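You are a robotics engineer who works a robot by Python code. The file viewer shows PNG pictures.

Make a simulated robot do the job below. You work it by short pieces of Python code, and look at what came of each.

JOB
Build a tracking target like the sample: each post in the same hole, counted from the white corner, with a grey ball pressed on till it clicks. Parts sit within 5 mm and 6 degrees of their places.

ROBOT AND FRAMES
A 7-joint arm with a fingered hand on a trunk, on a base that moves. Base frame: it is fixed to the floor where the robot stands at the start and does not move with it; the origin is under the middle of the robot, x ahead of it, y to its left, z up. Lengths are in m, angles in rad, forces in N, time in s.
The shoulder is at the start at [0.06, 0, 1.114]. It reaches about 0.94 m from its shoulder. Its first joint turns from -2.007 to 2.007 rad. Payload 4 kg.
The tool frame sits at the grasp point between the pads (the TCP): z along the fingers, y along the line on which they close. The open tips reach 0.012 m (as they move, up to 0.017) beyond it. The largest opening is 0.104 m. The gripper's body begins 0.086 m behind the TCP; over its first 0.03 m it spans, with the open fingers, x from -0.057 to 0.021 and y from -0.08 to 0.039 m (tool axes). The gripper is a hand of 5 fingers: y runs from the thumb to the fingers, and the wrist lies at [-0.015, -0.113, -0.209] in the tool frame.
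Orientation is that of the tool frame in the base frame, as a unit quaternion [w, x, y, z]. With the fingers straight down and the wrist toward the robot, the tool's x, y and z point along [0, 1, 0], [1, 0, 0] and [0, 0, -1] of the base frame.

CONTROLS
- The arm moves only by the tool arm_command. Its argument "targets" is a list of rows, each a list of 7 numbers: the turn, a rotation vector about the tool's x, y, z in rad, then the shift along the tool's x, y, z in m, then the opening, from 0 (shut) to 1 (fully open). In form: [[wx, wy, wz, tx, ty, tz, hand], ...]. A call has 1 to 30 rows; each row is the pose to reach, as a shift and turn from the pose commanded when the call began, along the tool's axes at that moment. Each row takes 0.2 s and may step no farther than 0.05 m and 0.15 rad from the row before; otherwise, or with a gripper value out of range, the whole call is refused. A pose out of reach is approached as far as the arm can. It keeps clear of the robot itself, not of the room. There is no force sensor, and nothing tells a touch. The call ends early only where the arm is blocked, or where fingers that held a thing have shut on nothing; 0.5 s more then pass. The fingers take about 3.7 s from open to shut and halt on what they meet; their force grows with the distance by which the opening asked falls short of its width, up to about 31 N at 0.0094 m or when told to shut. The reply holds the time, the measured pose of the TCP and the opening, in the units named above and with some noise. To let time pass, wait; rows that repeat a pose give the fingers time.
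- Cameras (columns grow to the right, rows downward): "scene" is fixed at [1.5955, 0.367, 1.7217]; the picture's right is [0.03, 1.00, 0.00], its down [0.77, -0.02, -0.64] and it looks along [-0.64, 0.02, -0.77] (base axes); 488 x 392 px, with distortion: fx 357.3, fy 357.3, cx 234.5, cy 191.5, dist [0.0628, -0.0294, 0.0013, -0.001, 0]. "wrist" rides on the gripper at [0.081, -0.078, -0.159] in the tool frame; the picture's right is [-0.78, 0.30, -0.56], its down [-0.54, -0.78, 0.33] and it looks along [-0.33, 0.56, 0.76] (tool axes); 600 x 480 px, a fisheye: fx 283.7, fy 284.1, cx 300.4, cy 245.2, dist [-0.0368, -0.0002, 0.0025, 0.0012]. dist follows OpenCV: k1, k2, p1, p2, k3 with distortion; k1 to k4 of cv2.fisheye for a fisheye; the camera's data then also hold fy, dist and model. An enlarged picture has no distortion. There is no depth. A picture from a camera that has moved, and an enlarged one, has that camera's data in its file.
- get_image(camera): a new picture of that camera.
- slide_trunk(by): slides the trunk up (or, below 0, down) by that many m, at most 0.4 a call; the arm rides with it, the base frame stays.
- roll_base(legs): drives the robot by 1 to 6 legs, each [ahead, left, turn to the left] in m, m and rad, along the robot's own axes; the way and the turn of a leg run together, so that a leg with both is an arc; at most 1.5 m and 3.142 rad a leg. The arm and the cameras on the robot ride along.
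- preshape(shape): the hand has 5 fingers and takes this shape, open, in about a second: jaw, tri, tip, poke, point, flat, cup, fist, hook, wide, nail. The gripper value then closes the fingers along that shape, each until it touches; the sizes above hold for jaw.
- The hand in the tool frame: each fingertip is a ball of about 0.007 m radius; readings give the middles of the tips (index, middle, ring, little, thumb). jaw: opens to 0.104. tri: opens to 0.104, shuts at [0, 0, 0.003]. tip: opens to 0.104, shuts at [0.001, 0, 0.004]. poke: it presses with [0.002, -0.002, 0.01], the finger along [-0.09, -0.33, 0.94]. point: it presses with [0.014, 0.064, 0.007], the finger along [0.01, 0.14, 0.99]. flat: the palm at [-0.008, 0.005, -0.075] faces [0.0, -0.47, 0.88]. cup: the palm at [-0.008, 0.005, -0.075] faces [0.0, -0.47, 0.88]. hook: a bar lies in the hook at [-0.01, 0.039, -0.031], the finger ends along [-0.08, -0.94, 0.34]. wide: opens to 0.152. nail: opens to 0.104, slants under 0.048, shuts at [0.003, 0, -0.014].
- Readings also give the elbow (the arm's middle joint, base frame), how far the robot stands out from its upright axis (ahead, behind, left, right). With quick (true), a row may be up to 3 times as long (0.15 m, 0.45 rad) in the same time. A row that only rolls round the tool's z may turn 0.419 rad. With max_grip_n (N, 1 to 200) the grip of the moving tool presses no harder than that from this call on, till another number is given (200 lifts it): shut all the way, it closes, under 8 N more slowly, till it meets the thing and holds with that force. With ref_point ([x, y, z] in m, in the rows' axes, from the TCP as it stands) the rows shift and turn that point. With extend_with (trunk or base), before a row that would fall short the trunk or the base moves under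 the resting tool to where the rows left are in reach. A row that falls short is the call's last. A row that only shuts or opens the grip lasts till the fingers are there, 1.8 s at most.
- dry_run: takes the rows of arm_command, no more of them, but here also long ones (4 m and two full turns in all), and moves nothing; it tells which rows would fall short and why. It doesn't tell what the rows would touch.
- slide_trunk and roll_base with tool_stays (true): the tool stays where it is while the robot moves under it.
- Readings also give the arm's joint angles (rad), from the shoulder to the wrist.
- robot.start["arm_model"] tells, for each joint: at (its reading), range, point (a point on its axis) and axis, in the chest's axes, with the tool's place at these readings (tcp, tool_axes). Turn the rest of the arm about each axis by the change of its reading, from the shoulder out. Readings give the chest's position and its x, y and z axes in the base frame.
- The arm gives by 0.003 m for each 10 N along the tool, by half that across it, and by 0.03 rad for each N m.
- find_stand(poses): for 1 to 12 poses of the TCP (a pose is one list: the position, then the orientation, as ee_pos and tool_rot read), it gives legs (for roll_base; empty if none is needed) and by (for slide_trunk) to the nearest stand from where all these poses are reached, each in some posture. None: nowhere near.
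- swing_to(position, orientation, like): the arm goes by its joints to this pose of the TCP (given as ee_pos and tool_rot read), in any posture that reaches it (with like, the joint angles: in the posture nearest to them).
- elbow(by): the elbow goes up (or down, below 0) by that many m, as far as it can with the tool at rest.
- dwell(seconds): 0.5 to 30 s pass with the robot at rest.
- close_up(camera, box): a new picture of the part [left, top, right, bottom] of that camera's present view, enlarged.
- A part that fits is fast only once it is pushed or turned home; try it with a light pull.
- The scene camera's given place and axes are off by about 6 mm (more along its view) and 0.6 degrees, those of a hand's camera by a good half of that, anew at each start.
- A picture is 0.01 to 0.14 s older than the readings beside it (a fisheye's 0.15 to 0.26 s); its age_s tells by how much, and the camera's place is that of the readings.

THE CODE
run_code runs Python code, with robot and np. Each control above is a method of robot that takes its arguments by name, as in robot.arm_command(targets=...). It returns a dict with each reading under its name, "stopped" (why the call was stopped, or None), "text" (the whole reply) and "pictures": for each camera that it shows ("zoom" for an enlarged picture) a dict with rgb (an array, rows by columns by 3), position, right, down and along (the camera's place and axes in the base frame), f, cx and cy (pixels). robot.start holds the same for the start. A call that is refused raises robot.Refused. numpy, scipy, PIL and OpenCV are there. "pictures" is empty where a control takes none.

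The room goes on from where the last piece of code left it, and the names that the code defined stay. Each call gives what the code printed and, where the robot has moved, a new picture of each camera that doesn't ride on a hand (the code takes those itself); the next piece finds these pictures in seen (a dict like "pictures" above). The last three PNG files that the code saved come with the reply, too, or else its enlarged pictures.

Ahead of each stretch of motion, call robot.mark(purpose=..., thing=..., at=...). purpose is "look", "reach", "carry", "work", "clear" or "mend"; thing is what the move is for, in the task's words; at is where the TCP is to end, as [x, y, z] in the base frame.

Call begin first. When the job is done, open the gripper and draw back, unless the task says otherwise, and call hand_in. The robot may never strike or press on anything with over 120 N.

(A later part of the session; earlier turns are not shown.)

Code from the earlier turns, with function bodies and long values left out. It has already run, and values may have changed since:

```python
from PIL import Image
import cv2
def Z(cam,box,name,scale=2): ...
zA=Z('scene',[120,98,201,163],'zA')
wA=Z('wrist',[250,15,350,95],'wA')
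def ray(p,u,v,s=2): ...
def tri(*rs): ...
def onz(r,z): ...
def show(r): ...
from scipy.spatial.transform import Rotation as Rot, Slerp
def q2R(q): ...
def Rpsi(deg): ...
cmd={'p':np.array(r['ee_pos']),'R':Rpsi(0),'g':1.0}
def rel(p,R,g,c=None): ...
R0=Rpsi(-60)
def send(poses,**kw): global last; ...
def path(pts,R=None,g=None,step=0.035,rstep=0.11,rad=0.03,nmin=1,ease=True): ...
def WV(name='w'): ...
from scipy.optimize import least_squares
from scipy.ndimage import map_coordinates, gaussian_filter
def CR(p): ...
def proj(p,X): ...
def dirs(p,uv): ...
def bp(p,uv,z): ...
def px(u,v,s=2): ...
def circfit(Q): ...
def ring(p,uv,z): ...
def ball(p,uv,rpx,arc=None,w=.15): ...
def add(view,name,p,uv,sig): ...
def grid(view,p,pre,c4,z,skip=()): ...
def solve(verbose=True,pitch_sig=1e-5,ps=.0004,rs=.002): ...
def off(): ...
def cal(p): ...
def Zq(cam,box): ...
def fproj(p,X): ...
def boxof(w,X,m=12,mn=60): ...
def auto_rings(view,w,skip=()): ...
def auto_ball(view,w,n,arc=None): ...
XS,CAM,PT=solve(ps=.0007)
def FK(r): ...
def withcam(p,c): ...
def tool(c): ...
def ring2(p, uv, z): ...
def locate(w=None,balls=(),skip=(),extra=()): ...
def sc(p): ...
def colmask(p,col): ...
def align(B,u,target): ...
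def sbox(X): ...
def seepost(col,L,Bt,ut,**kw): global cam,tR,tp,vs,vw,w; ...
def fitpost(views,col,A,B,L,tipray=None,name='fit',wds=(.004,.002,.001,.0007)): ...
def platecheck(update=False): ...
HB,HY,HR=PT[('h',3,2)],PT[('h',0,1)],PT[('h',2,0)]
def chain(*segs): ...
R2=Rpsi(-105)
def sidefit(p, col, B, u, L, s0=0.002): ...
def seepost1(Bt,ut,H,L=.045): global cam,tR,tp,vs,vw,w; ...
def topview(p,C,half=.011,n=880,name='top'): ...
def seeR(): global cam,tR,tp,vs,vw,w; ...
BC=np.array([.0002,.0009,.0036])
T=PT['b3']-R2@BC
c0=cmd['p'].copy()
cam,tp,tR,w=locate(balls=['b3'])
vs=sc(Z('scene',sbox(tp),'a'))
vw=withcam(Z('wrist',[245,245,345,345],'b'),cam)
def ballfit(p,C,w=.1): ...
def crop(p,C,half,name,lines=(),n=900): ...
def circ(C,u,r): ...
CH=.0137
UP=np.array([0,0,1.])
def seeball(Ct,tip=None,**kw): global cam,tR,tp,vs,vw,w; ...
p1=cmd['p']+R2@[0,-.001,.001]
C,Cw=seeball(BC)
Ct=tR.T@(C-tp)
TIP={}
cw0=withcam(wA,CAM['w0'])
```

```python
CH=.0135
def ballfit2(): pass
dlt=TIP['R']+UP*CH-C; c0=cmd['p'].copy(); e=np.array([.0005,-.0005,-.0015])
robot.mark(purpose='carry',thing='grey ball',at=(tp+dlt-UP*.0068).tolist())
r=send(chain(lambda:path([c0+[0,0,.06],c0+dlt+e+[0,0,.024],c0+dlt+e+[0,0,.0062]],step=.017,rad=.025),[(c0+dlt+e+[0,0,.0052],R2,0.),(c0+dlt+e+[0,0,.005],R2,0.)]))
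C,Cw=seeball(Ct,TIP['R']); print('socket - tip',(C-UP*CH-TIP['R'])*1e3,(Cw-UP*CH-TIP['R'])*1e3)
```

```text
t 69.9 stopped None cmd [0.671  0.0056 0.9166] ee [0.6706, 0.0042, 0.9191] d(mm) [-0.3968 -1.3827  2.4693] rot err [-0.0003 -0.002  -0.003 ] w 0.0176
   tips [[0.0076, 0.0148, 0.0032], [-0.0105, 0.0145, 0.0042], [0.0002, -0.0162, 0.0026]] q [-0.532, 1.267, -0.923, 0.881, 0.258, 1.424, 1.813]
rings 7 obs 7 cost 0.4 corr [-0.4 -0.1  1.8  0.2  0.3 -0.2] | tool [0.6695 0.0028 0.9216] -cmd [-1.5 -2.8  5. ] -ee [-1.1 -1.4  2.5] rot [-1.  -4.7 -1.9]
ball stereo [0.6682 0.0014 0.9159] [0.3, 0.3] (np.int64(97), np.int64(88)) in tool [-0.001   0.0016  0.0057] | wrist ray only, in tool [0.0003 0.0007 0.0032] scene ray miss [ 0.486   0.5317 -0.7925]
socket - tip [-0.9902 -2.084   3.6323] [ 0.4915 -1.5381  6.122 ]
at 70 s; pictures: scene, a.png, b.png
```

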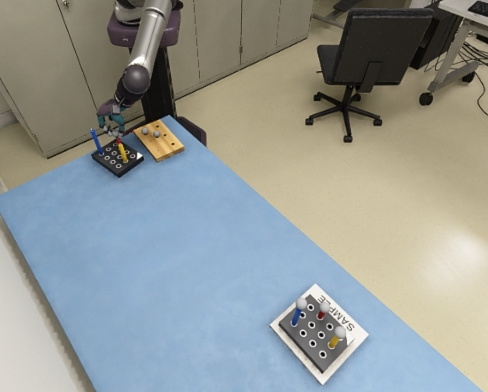

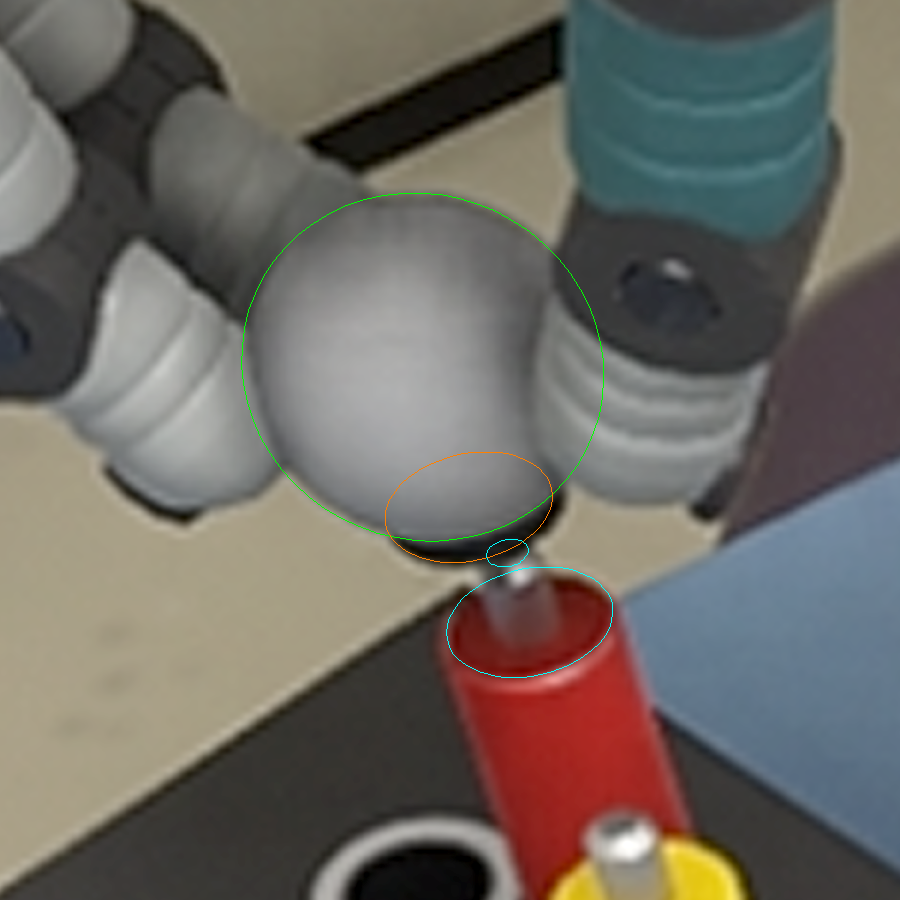

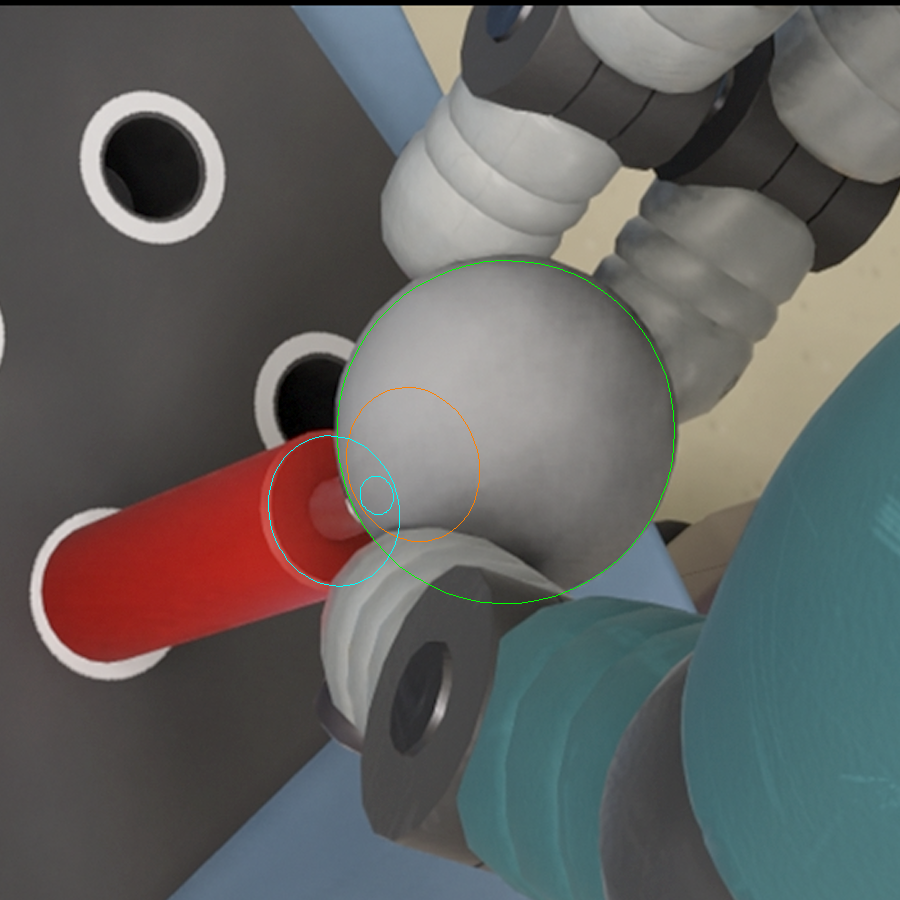

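```python
import inspect
def seeball(Ct,tip=None,**kw):
    global cam,tp,tR,w,vs,vw
    cam,tp,tR,w=locate(**kw); C=tp+tR@Ct
    vs=sc(Zq('scene',sbox(C))); vw=withcam(Zq('wrist',[235,255,335,345]),cam)
    (r1,n1),(r2_,n2)=ballfit(vs,C),ballfit(vw,C); C2,e=tri(r1,r2_)
    Cw=r2_[0]+r2_[1]*((C-r2_[0])@r2_[1]); Cs=r1[0]+r1[1]*((Cw-r1[0])@r1[1])
    print('ball stereo',C2,e,(n1,n2),'in tool',tR.T@(C2-tp),'| wrist ray only, in tool',tR.T@(Cw-tp))
    for p,nm,c in((vs,'a',Cs),(vw,'b',Cw)):
        L=[(circ(c,c-p['position'],.0125),(0,255,0)),(circ(c-UP*CH,UP,.0065),(255,128,0))]
        if tip is not None: L+=[(circ(tip,UP,.0015),(0,255,255)),(circ(tip-UP*.0074,UP,.0065),(0,255,255))]
        crop(p,c-UP*.008,.03,nm,L)
    if tip is not None: print('socket-tip: stereo',(C2-UP*CH-tip)*1e3,'wrist',(Cw-UP*CH-tip)*1e3,'scene',(Cs-UP*CH-tip)*1e3)
    return C2,Cw
c0=cmd['p']+[-.0002,.0006,0]
r=send([(c0-UP*h,R2,0.) for h in(.0025,.004,.0043)])
C,Cw=seeball(Ct,TIP['R'])
```

```text
t 71.1 stopped None cmd [0.6708 0.0062 0.9123] ee [0.6701, 0.0029, 0.9137] d(mm) [-0.6968 -3.2827  1.3693] rot err [-0.0003 -0.002  -0.003 ] w 0.0176
   tips [[0.0076, 0.0148, 0.0032], [-0.0105, 0.0145, 0.0042], [0.0002, -0.0162, 0.0026]] q [-0.532, 1.274, -0.92, 0.885, 0.258, 1.415, 1.817]
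rings 7 obs 7 cost 0.6 corr [-0.7  1.4 -0.4  0.8  0.7  1.6] | tool [0.6696 0.0035 0.9157] -cmd [-1.2 -2.7  3.4] -ee [-0.5  0.6  2. ] rot [-0.7 -5.5 -2. ]
ball stereo [0.6691 0.0026 0.9121] [0.19, 0.19] (np.int64(94), np.int64(97)) in tool [-0.0003  0.001   0.0036] | wrist ray only, in tool [-0.0001  0.0006  0.0031]
socket-tip: stereo [-0.0883 -0.936  -0.1802] wrist [ 0.2186 -0.5555  0.3508] scene [ 0.4237 -0.9325  0.2844]
at 71 s; pictures: scene, a.png, b.png
```

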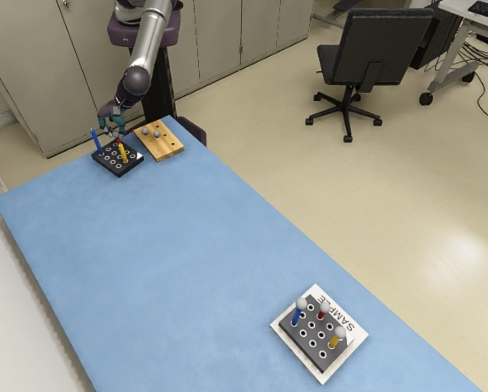

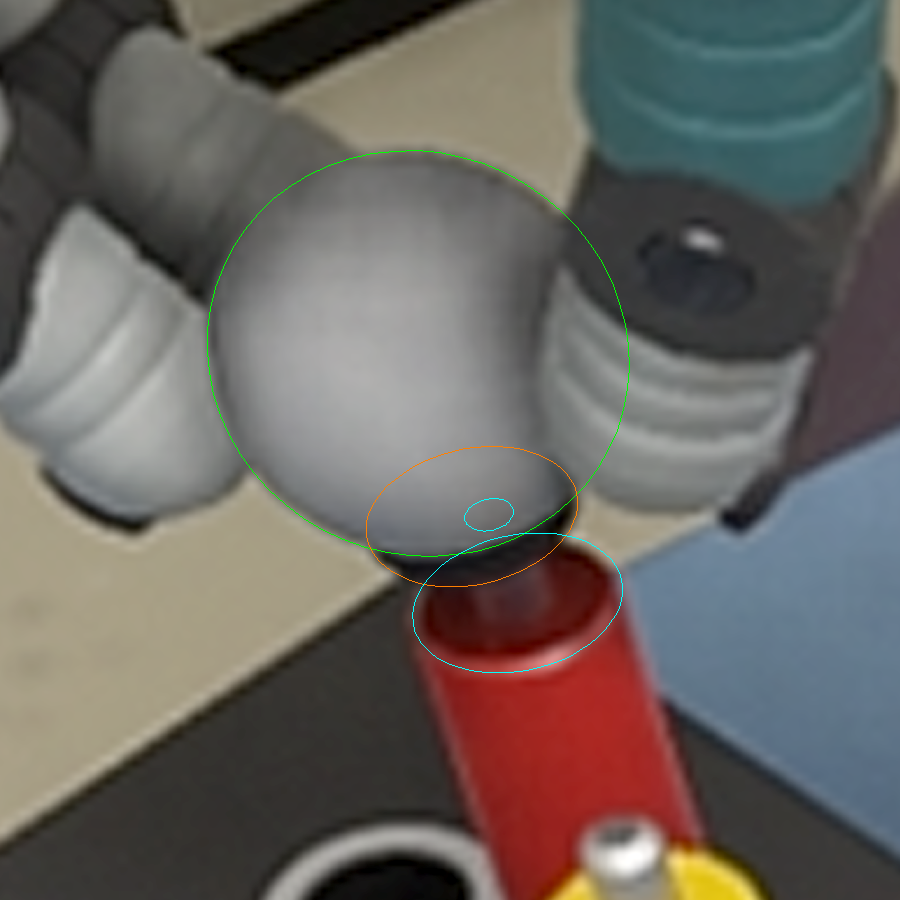

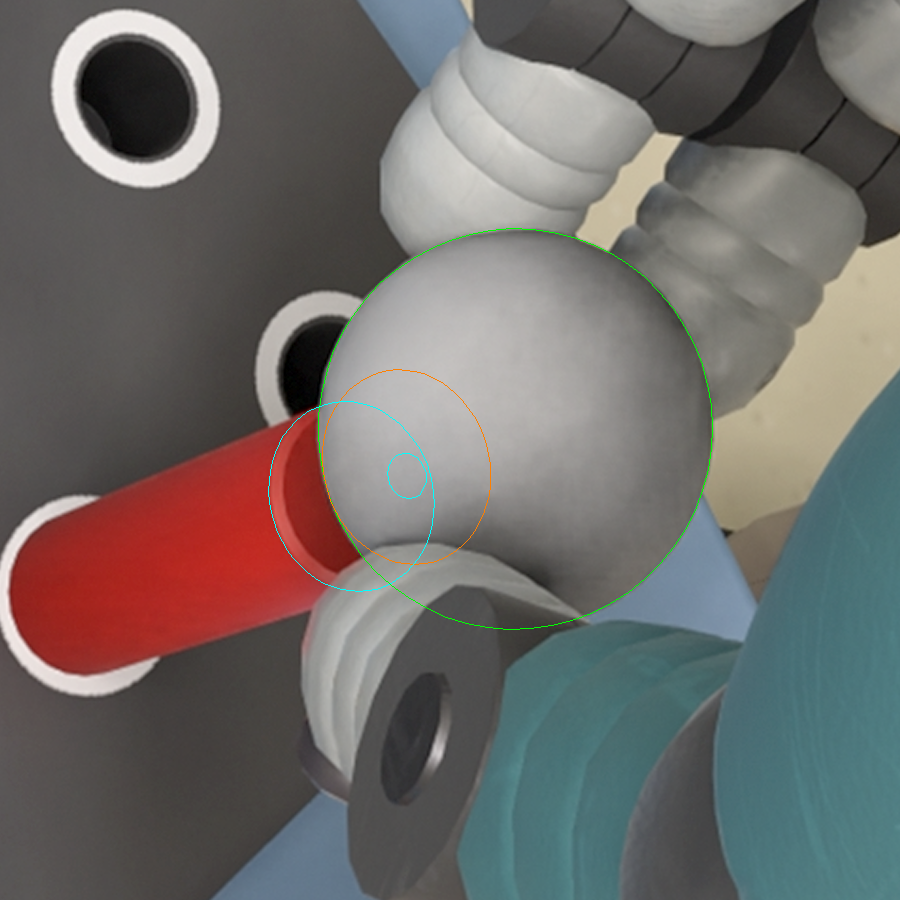

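```python
c0=cmd['p']+[0,.0003,0]
robot.mark(purpose='work',thing='grey ball',at=(tp-UP*.007).tolist())
r=send([(c0-UP*h,R2,0.) for h in(.0015,.0035,.0055,.0065)])
C,Cw=seeball(Ct,TIP['R'])
```

```text
t 72.0 stopped None cmd [0.6708 0.0065 0.9058] ee [0.6699, 0.0048, 0.9086] d(mm) [-0.8968 -1.6827  2.7693] rot err [-0.0005 -0.004  -0.003 ] w 0.0176
   tips [[0.0076, 0.0148, 0.0032], [-0.0105, 0.0145, 0.0042], [0.0002, -0.0162, 0.0026]] q [-0.534, 1.281, -0.918, 0.888, 0.262, 1.408, 1.824]
rings 7 obs 7 cost 0.4 corr [-0.2  1.4 -0.1  1.4  0.1 -0.1] | tool [0.669  0.0037 0.9108] -cmd [-1.8 -2.8  5. ] -ee [-0.9 -1.1  2.2] rot [-1.7 -5.5 -1.7]
ball stereo [0.6674 0.0025 0.9055] [0.14, 0.14] (np.int64(98), np.int64(96)) in tool [-0.0012  0.0015  0.0053] | wrist ray only, in tool [-0.0001  0.0006  0.0031]
socket-tip: stereo [-1.7313 -1.0221 -6.8106] wrist [-0.4    -0.3901 -4.5691] scene [ 0.0869 -0.1766 -5.2128]
at 72 s; pictures: scene, a.png, b.png
```

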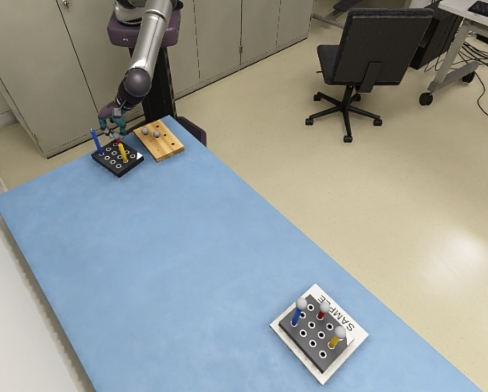

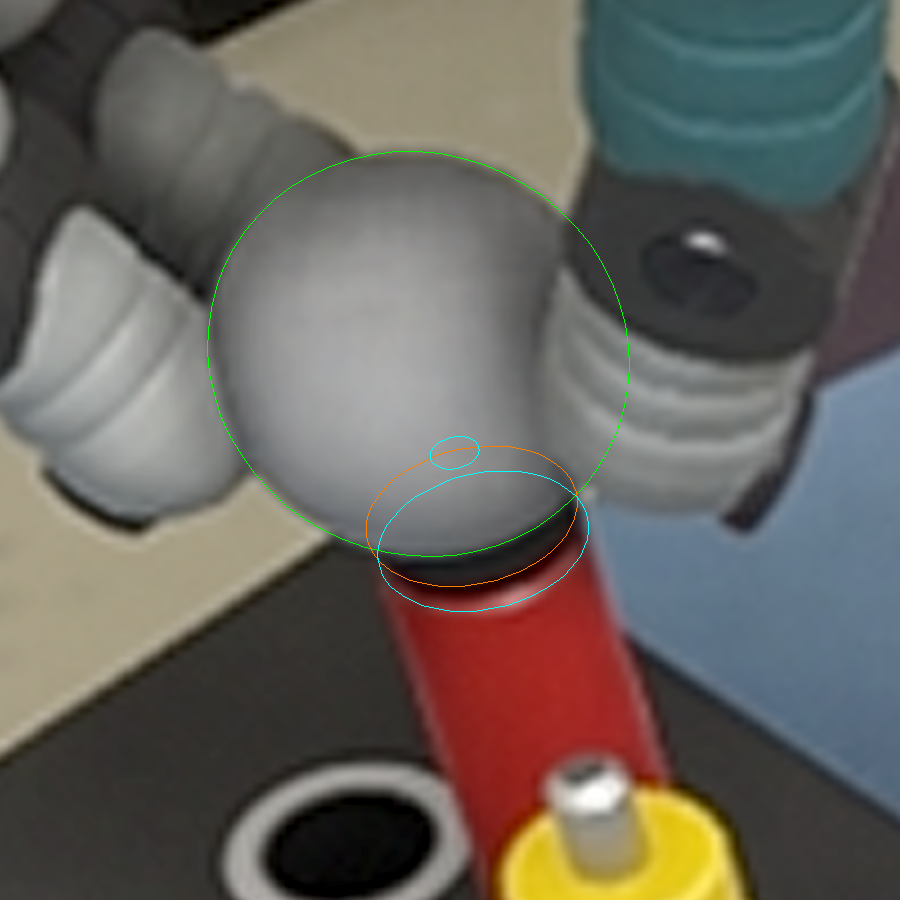

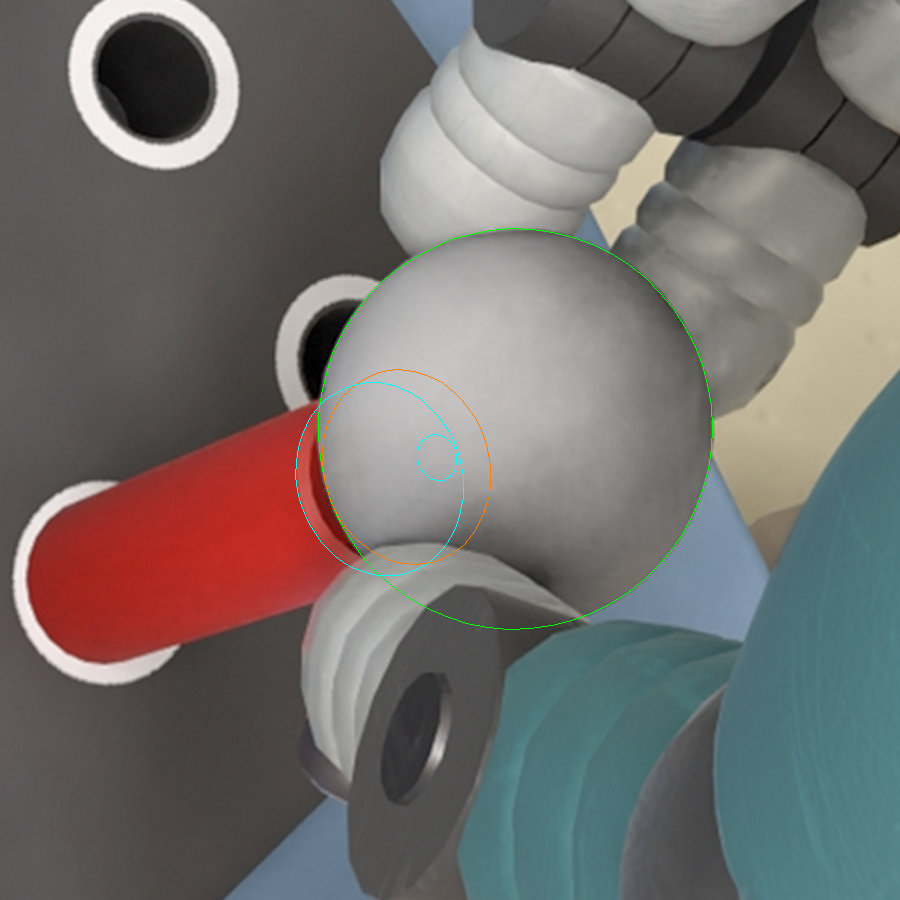

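```python
c0=cmd['p'].copy(); cR=c0.copy()
r=send([(c0-UP*h,R2,0.) for h in(.0015,.003,.0045,.0057,.006)],max_grip_n=28)
C,Cw=seeball(Ct,TIP['R'])
```

```text
t 73.1 stopped None cmd [0.6708 0.0065 0.8998] ee [0.6693, 0.0048, 0.905] d(mm) [-1.4968 -1.6827  5.1693] rot err [-0.0048 -0.0054 -0.003 ] w 0.0143
   tips [[0.0104, 0.0139, 0.0038], [-0.0076, 0.0149, 0.004], [-0.0009, -0.016, 0.002]] q [-0.534, 1.288, -0.916, 0.883, 0.26, 1.407, 1.829]
rings 7 obs 7 cost 0.2 corr [ 0.2  0.1 -0.3  1.1 -0.9  0.2] | tool [0.6689 0.004  0.9074] -cmd [-1.9 -2.5  7.6] -ee [-0.4 -0.8  2.4] rot [-4.2 -6.5 -2.5]
ball stereo [0.6692 0.0032 0.9046] [0.18, 0.18] (np.int64(105), np.int64(79)) in tool [0.0005 0.0007 0.0029] | wrist ray only, in tool [0.0005 0.001  0.0031]
socket-tip: stereo [ 0.0497 -0.3121 -7.7164] wrist [-0.0987 -0.5898 -7.9715] scene [-0.227  -0.236  -7.9816]
at 73 s; pictures: scene, a.png, b.png
```

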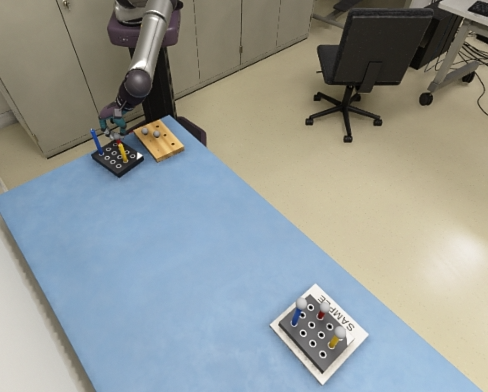

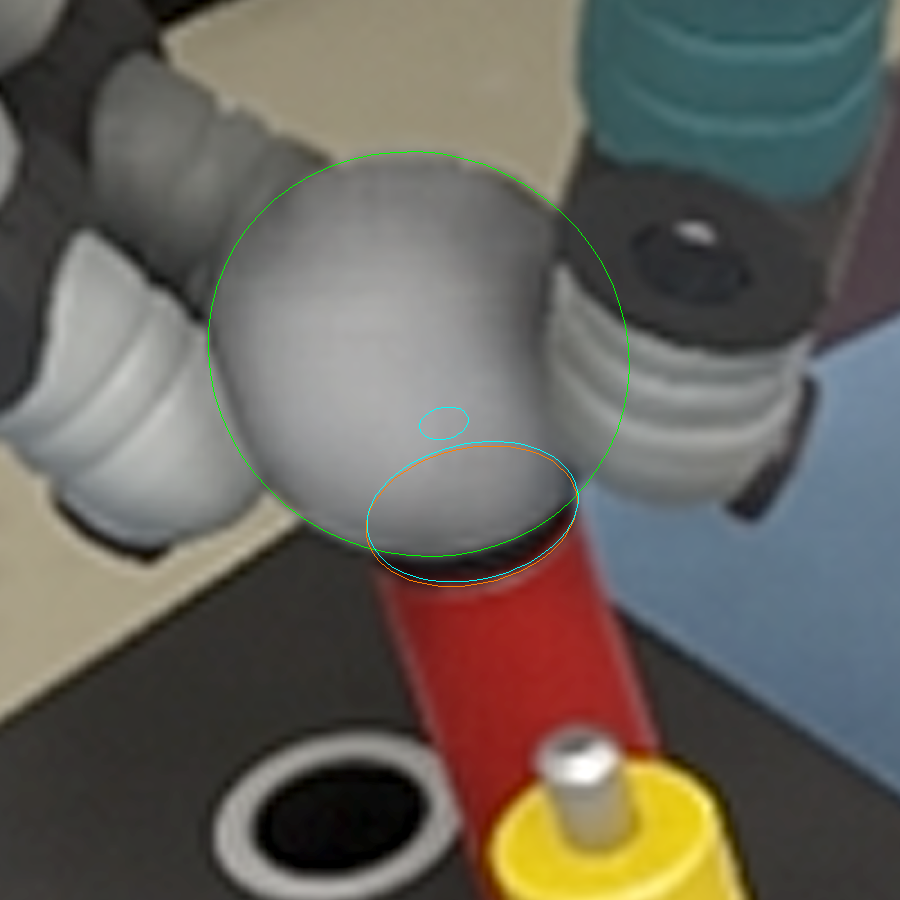

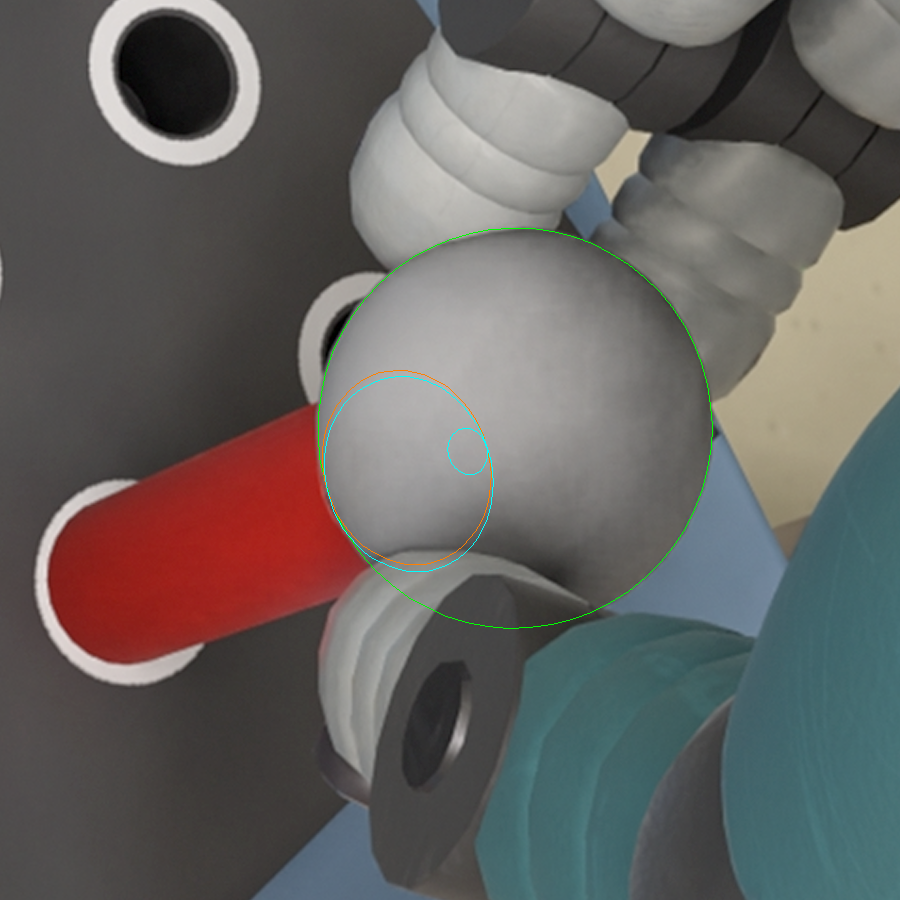

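```python
c0=cmd['p'].copy()
r=send([(c0+UP*h,R2,0.) for h in(-.0018,-.003,.001,.005,.0075,.008)])
C,Cw=seeball(Ct,TIP['R']); topview(vw,HR)
```

```text
t 74.7 stopped None cmd [0.6708 0.0065 0.9078] ee [0.6693, 0.0051, 0.9089] d(mm) [-1.4968 -1.3827  1.0693] rot err [-0.0022 -0.0017 -0.0011] w 0.0139
   tips [[0.0079, 0.0138, 0.004], [-0.0072, 0.0143, 0.0039], [0.0005, -0.0161, 0.0028]] q [-0.536, 1.281, -0.916, 0.888, 0.258, 1.41, 1.826]
rings 7 obs 7 cost 0.4 corr [-0.2  0.2 -0.7  0.7  0.6  2.2] | tool [0.6687 0.0044 0.9099] -cmd [-2.1 -2.1  2.1] -ee [-0.6 -0.7  1. ] rot [-2.2 -5.  -1.8]
ball stereo [0.6697 0.004  0.9066] [0.17, 0.17] (np.int64(92), np.int64(84)) in tool [0.001  0.0001 0.0033] | wrist ray only, in tool [0.0009 0.0004 0.0037]
socket-tip: stereo [ 0.5451  0.4855 -5.694 ] wrist [ 0.3634  0.1967 -6.0119] scene [ 0.2199  0.5353 -5.998 ]
at 75 s; pictures: scene, a.png, b.png, top.png
```

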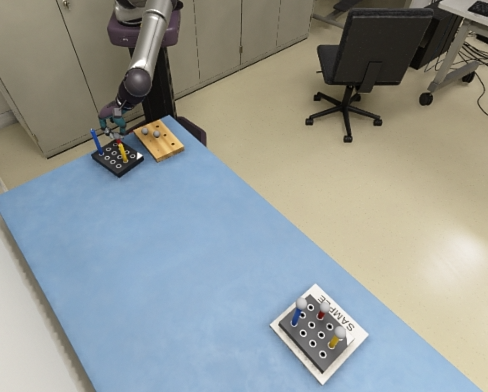

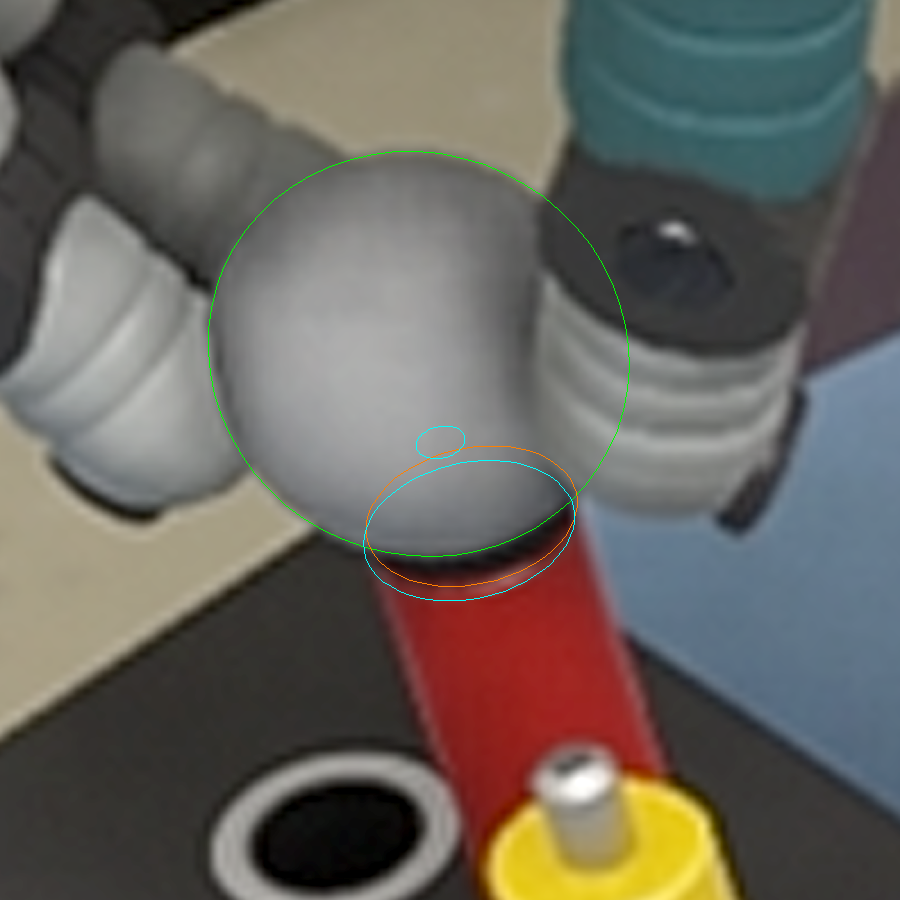

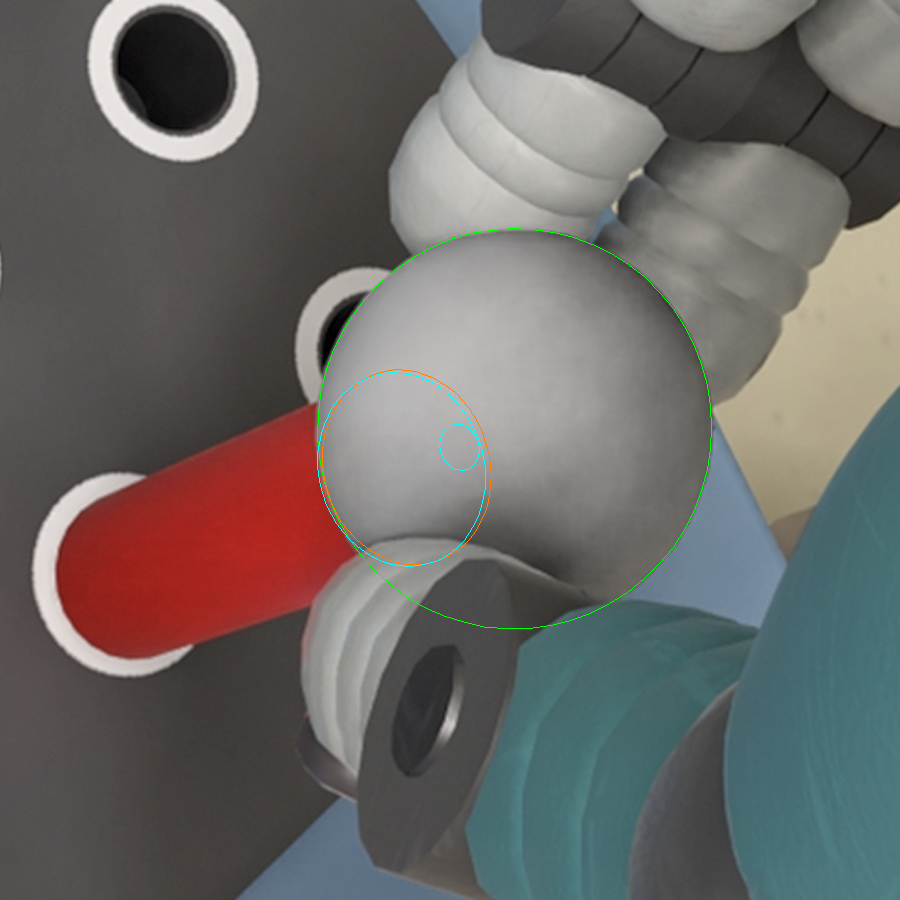

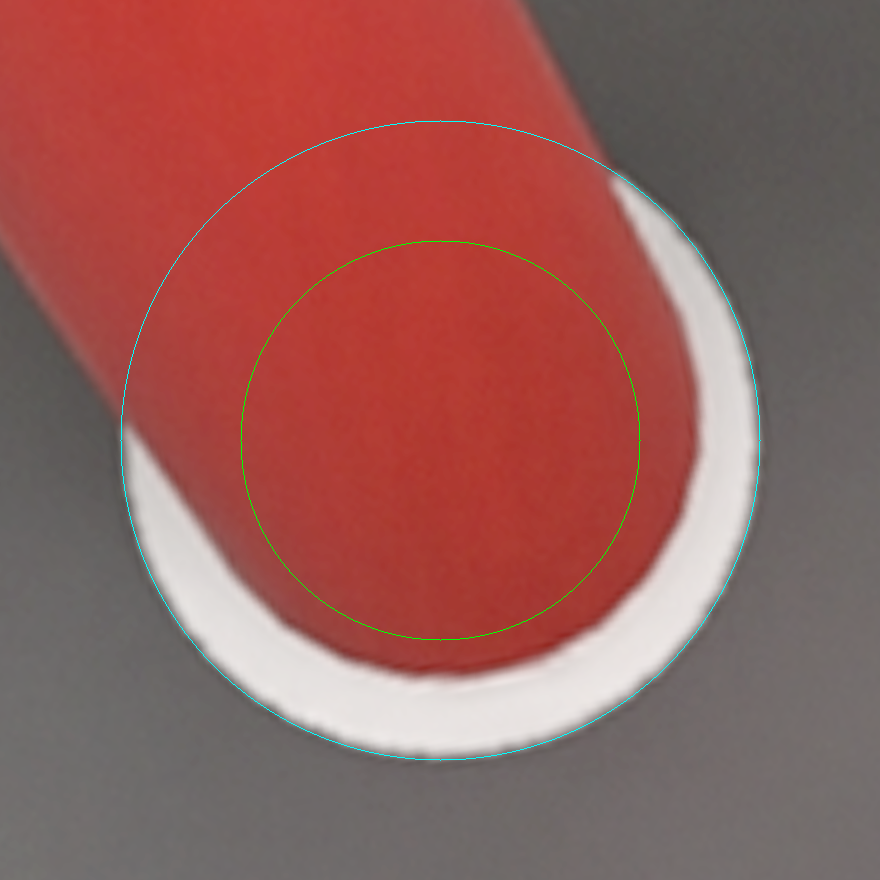

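```python
c0=cmd['p'].copy()
r=send([(c0+UP*h,R2,0.) for h in(.002,.0028,.003)])
C,Cw=seeball(Ct,TIP['R']); topview(vw,HR); platecheck()
```

```text
t 76.1 stopped None cmd [0.6708 0.0065 0.9108] ee [0.6696, 0.005, 0.9116] d(mm) [-1.1968 -1.4827  0.7693] rot err [-0.0022 -0.0017 -0.0011] w 0.0136
   tips [[0.0078, 0.0146, 0.0039], [-0.0072, 0.0143, 0.0039], [0.0017, -0.0158, 0.0033]] q [-0.532, 1.278, -0.916, 0.881, 0.257, 1.417, 1.822]
rings 7 obs 7 cost 1.4 corr [-1.1  1.7 -2.7 -0.2  0.6  1.8] | tool [0.6688 0.0042 0.9126] -cmd [-2.  -2.2  1.8] -ee [-0.8 -0.8  1. ] rot [-0.7 -4.8 -1.8]
ball stereo [0.6706 0.004  0.91  ] [0.06, 0.06] (np.int64(98), np.int64(77)) in tool [ 0.0018 -0.0002  0.0026] | wrist ray only, in tool [0.0012 0.0003 0.0038]
socket-tip: stereo [ 1.4481  0.4594 -2.2267] wrist [ 0.7218  0.0919 -3.4705] scene [ 0.4387  0.009  -3.1135]
plate rings 8 shift mm [ 0.0044 -0.0132] turn deg 0.01
at 76 s; pictures: scene, a.png, b.png, top.png
```

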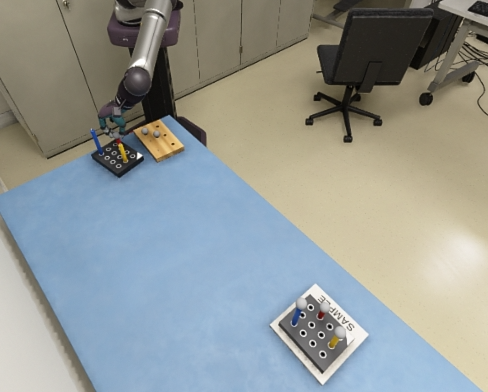

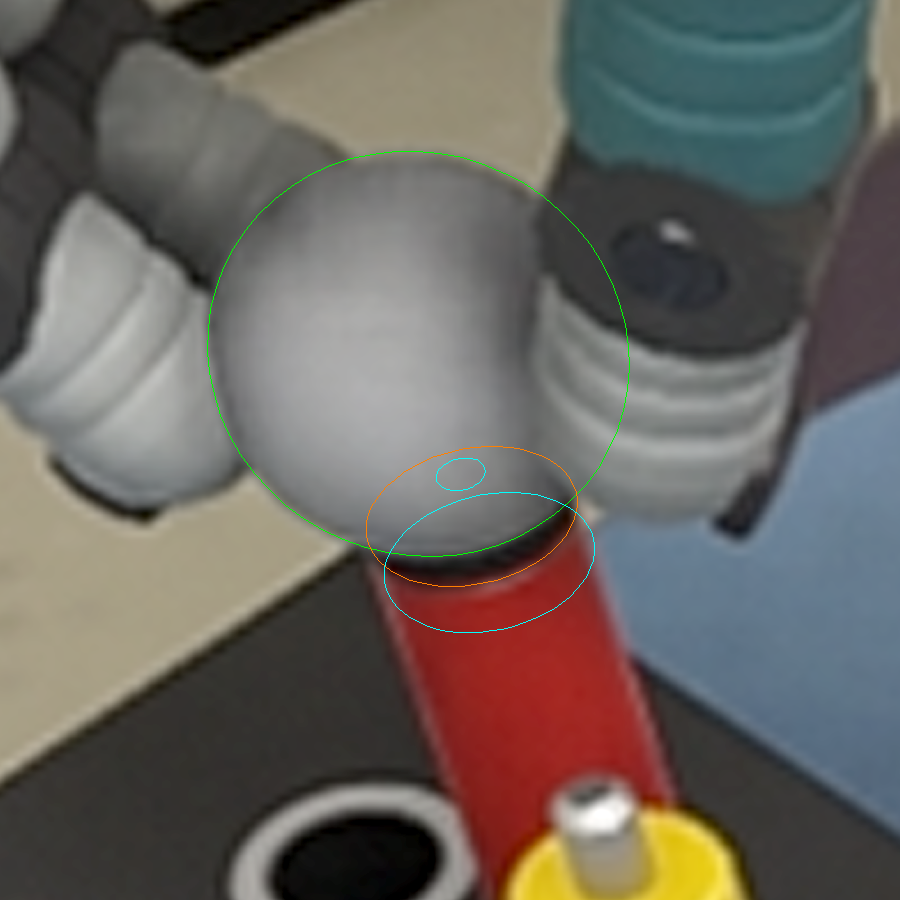

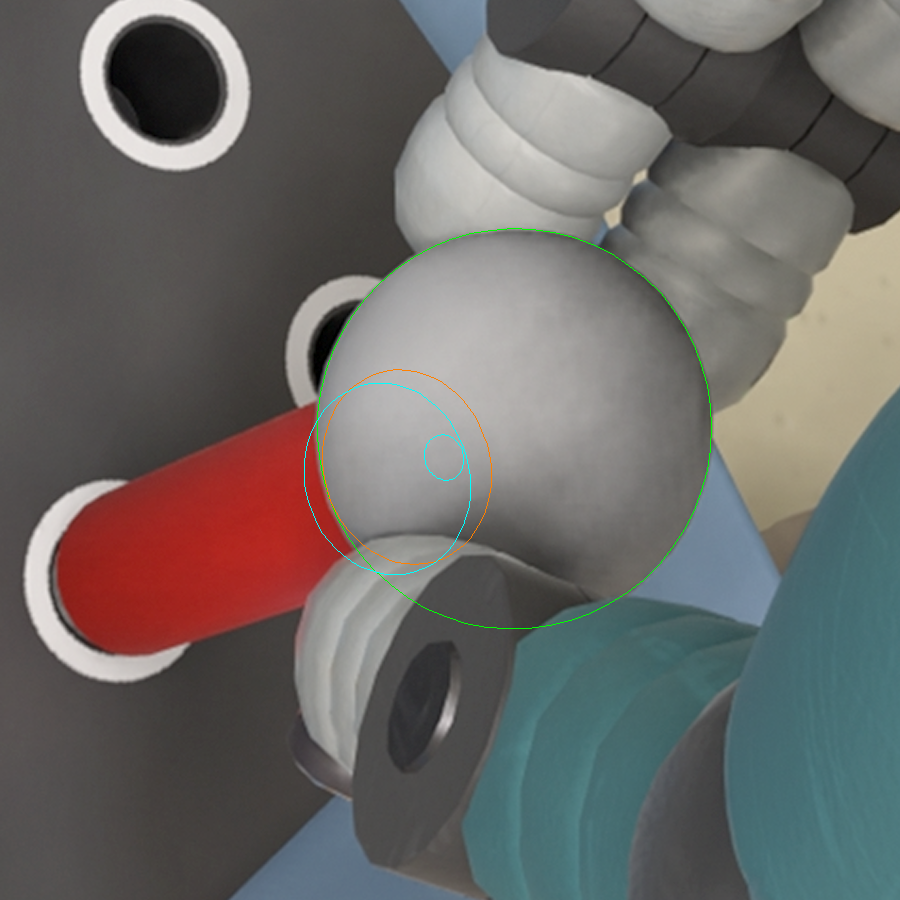

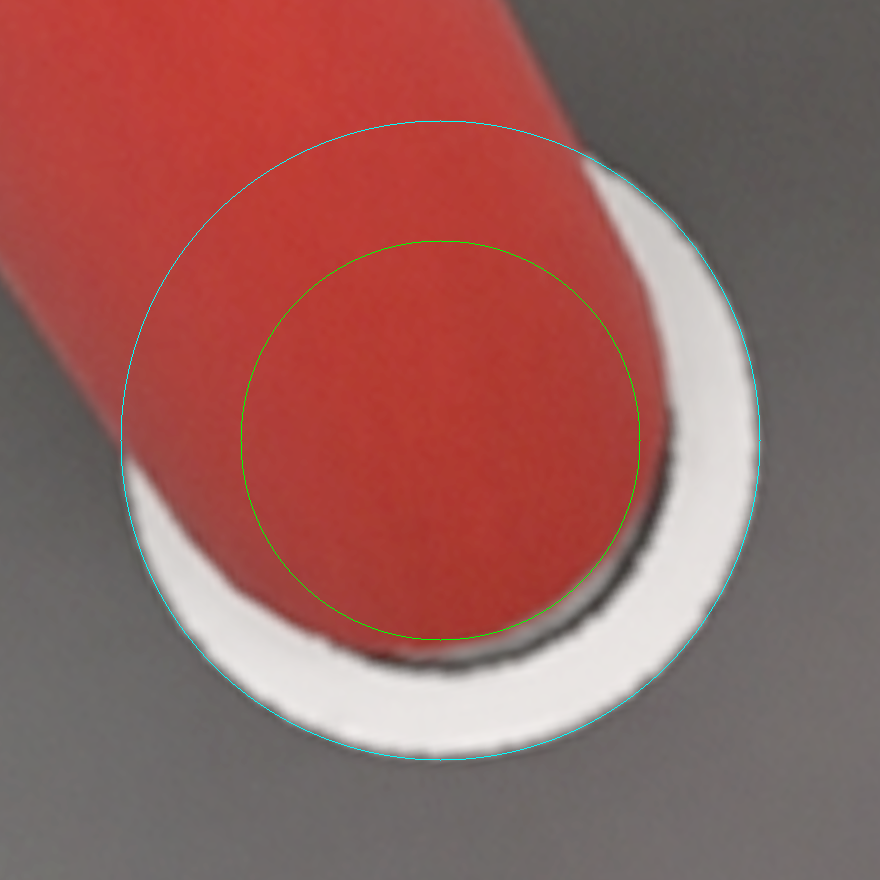

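```python
c0=cmd['p'].copy()
r=send([(c0-UP*h,R2,0.) for h in(.003,.006,.008)],max_grip_n=15)
c0=cmd['p'].copy()
robot.mark(purpose='clear',thing='grey ball',at=[.669,.004,.945])
r=send(chain([(c0+UP*.0008,R2,.19),(c0+UP*.0008,R2,.33)],lambda:path([c0+[0,0,.038]],g=.36,step=.013)))
def path2(pts,R,g,frac=.65,**kw):
    ps=path(pts,g=g,**kw); rv=Rot.from_matrix(cmd['R'].T@R).as_rotvec(); n=len(ps); out=[]
    for i,(p,_,gg) in enumerate(ps):
        t=min(1,(i+1)/n/frac); t=.6*t+.4*(3*t*t-2*t**3); out.append((p,cmd['R']@Rot.from_rotvec(rv*t).as_matrix(),gg))
    return out
OFF=np.array([-.002,-.002,.003]); BC=np.array([.0002,.0008,.0033])
T=PT['b1']-R0@BC
robot.mark(purpose='reach',thing='grey ball',at=T.tolist())
r=send(chain(lambda:path2([T+[0,0,.06]-OFF,T+[0,0,.0052]-OFF],R0,.38,step=.015,rad=.028,frac=.7),[(T+[0,0,.004]-OFF,R0,.38)]))
platecheck()
cam,tp,tR,w=locate(WV(),balls=['b1','b2']); print('err tool',tR.T@(tp-T)*1e3)
_=Z('scene',[70,95,195,185],'a'); _=Z('wrist',[215,235,345,355],'b')
```

```text
t 77.2 stopped None cmd [0.6708 0.0065 0.9028] ee [0.6714, 0.0049, 0.9067] d(mm) [ 0.6032 -1.5827  3.8693] rot err [-0.0005 -0.004  -0.0011] w 0.0152
   tips [[0.0091, 0.015, 0.0036], [-0.0087, 0.0132, 0.004], [0.0017, -0.0158, 0.0033]] q [-0.531, 1.286, -0.913, 0.88, 0.258, 1.408, 1.827]
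t 79.4 stopped None cmd [0.6708 0.0065 0.9408] ee [0.6698, 0.0034, 0.9428] d(mm) [-0.9968 -3.0827  1.9693] rot err [-0.0003 -0.002  -0.0011] w 0.0368
   tips [[0.0089, 0.0256, 0.0044], [-0.0089, 0.0253, 0.0035], [-0.0003, -0.0281, 0.0034]] q [-0.541, 1.239, -0.953, 0.881, 0.265, 1.456, 1.789]
t 82.2 stopped None cmd [0.5922 0.0806 0.8611] ee [0.5903, 0.0787, 0.8638] d(mm) [-1.9075 -1.8749  2.6636] rot err [-0.0005  0.0019 -0.0016] w 0.0386
   tips [[0.0088, 0.0275, 0.0033], [-0.009, 0.0264, 0.0038], [-0.0003, -0.0281, 0.0034]] q [-0.916, 1.073, -0.845, 1.587, 0.129, 0.613, 1.391]
plate rings 8 shift mm [-0.0011 -0.0081] turn deg 0.00
cam in tool [ 0.0801 -0.0793 -0.1586] [-0.3335  0.5551  0.762 ] [-0.7763  0.2969 -0.5562]
rings 7 obs 9 cost 1.9 corr [ 0.6 -1.  -1.2 -0.8 -0.5  0.3] | tool [0.5904 0.0778 0.8658] -cmd [-1.8 -2.8  4.6] -ee [ 0.1 -0.9  2. ] rot [-0.2  0.6 -1.4]
err tool [-0.2163  0.7767 -5.6146]
a 1416.6 643.6 399.1 (392, 488, 3)
b 1201.0 397.5 66.8 (600, 600, 3)
at 82 s; pictures: scene, w.png, a.png, b.png
```

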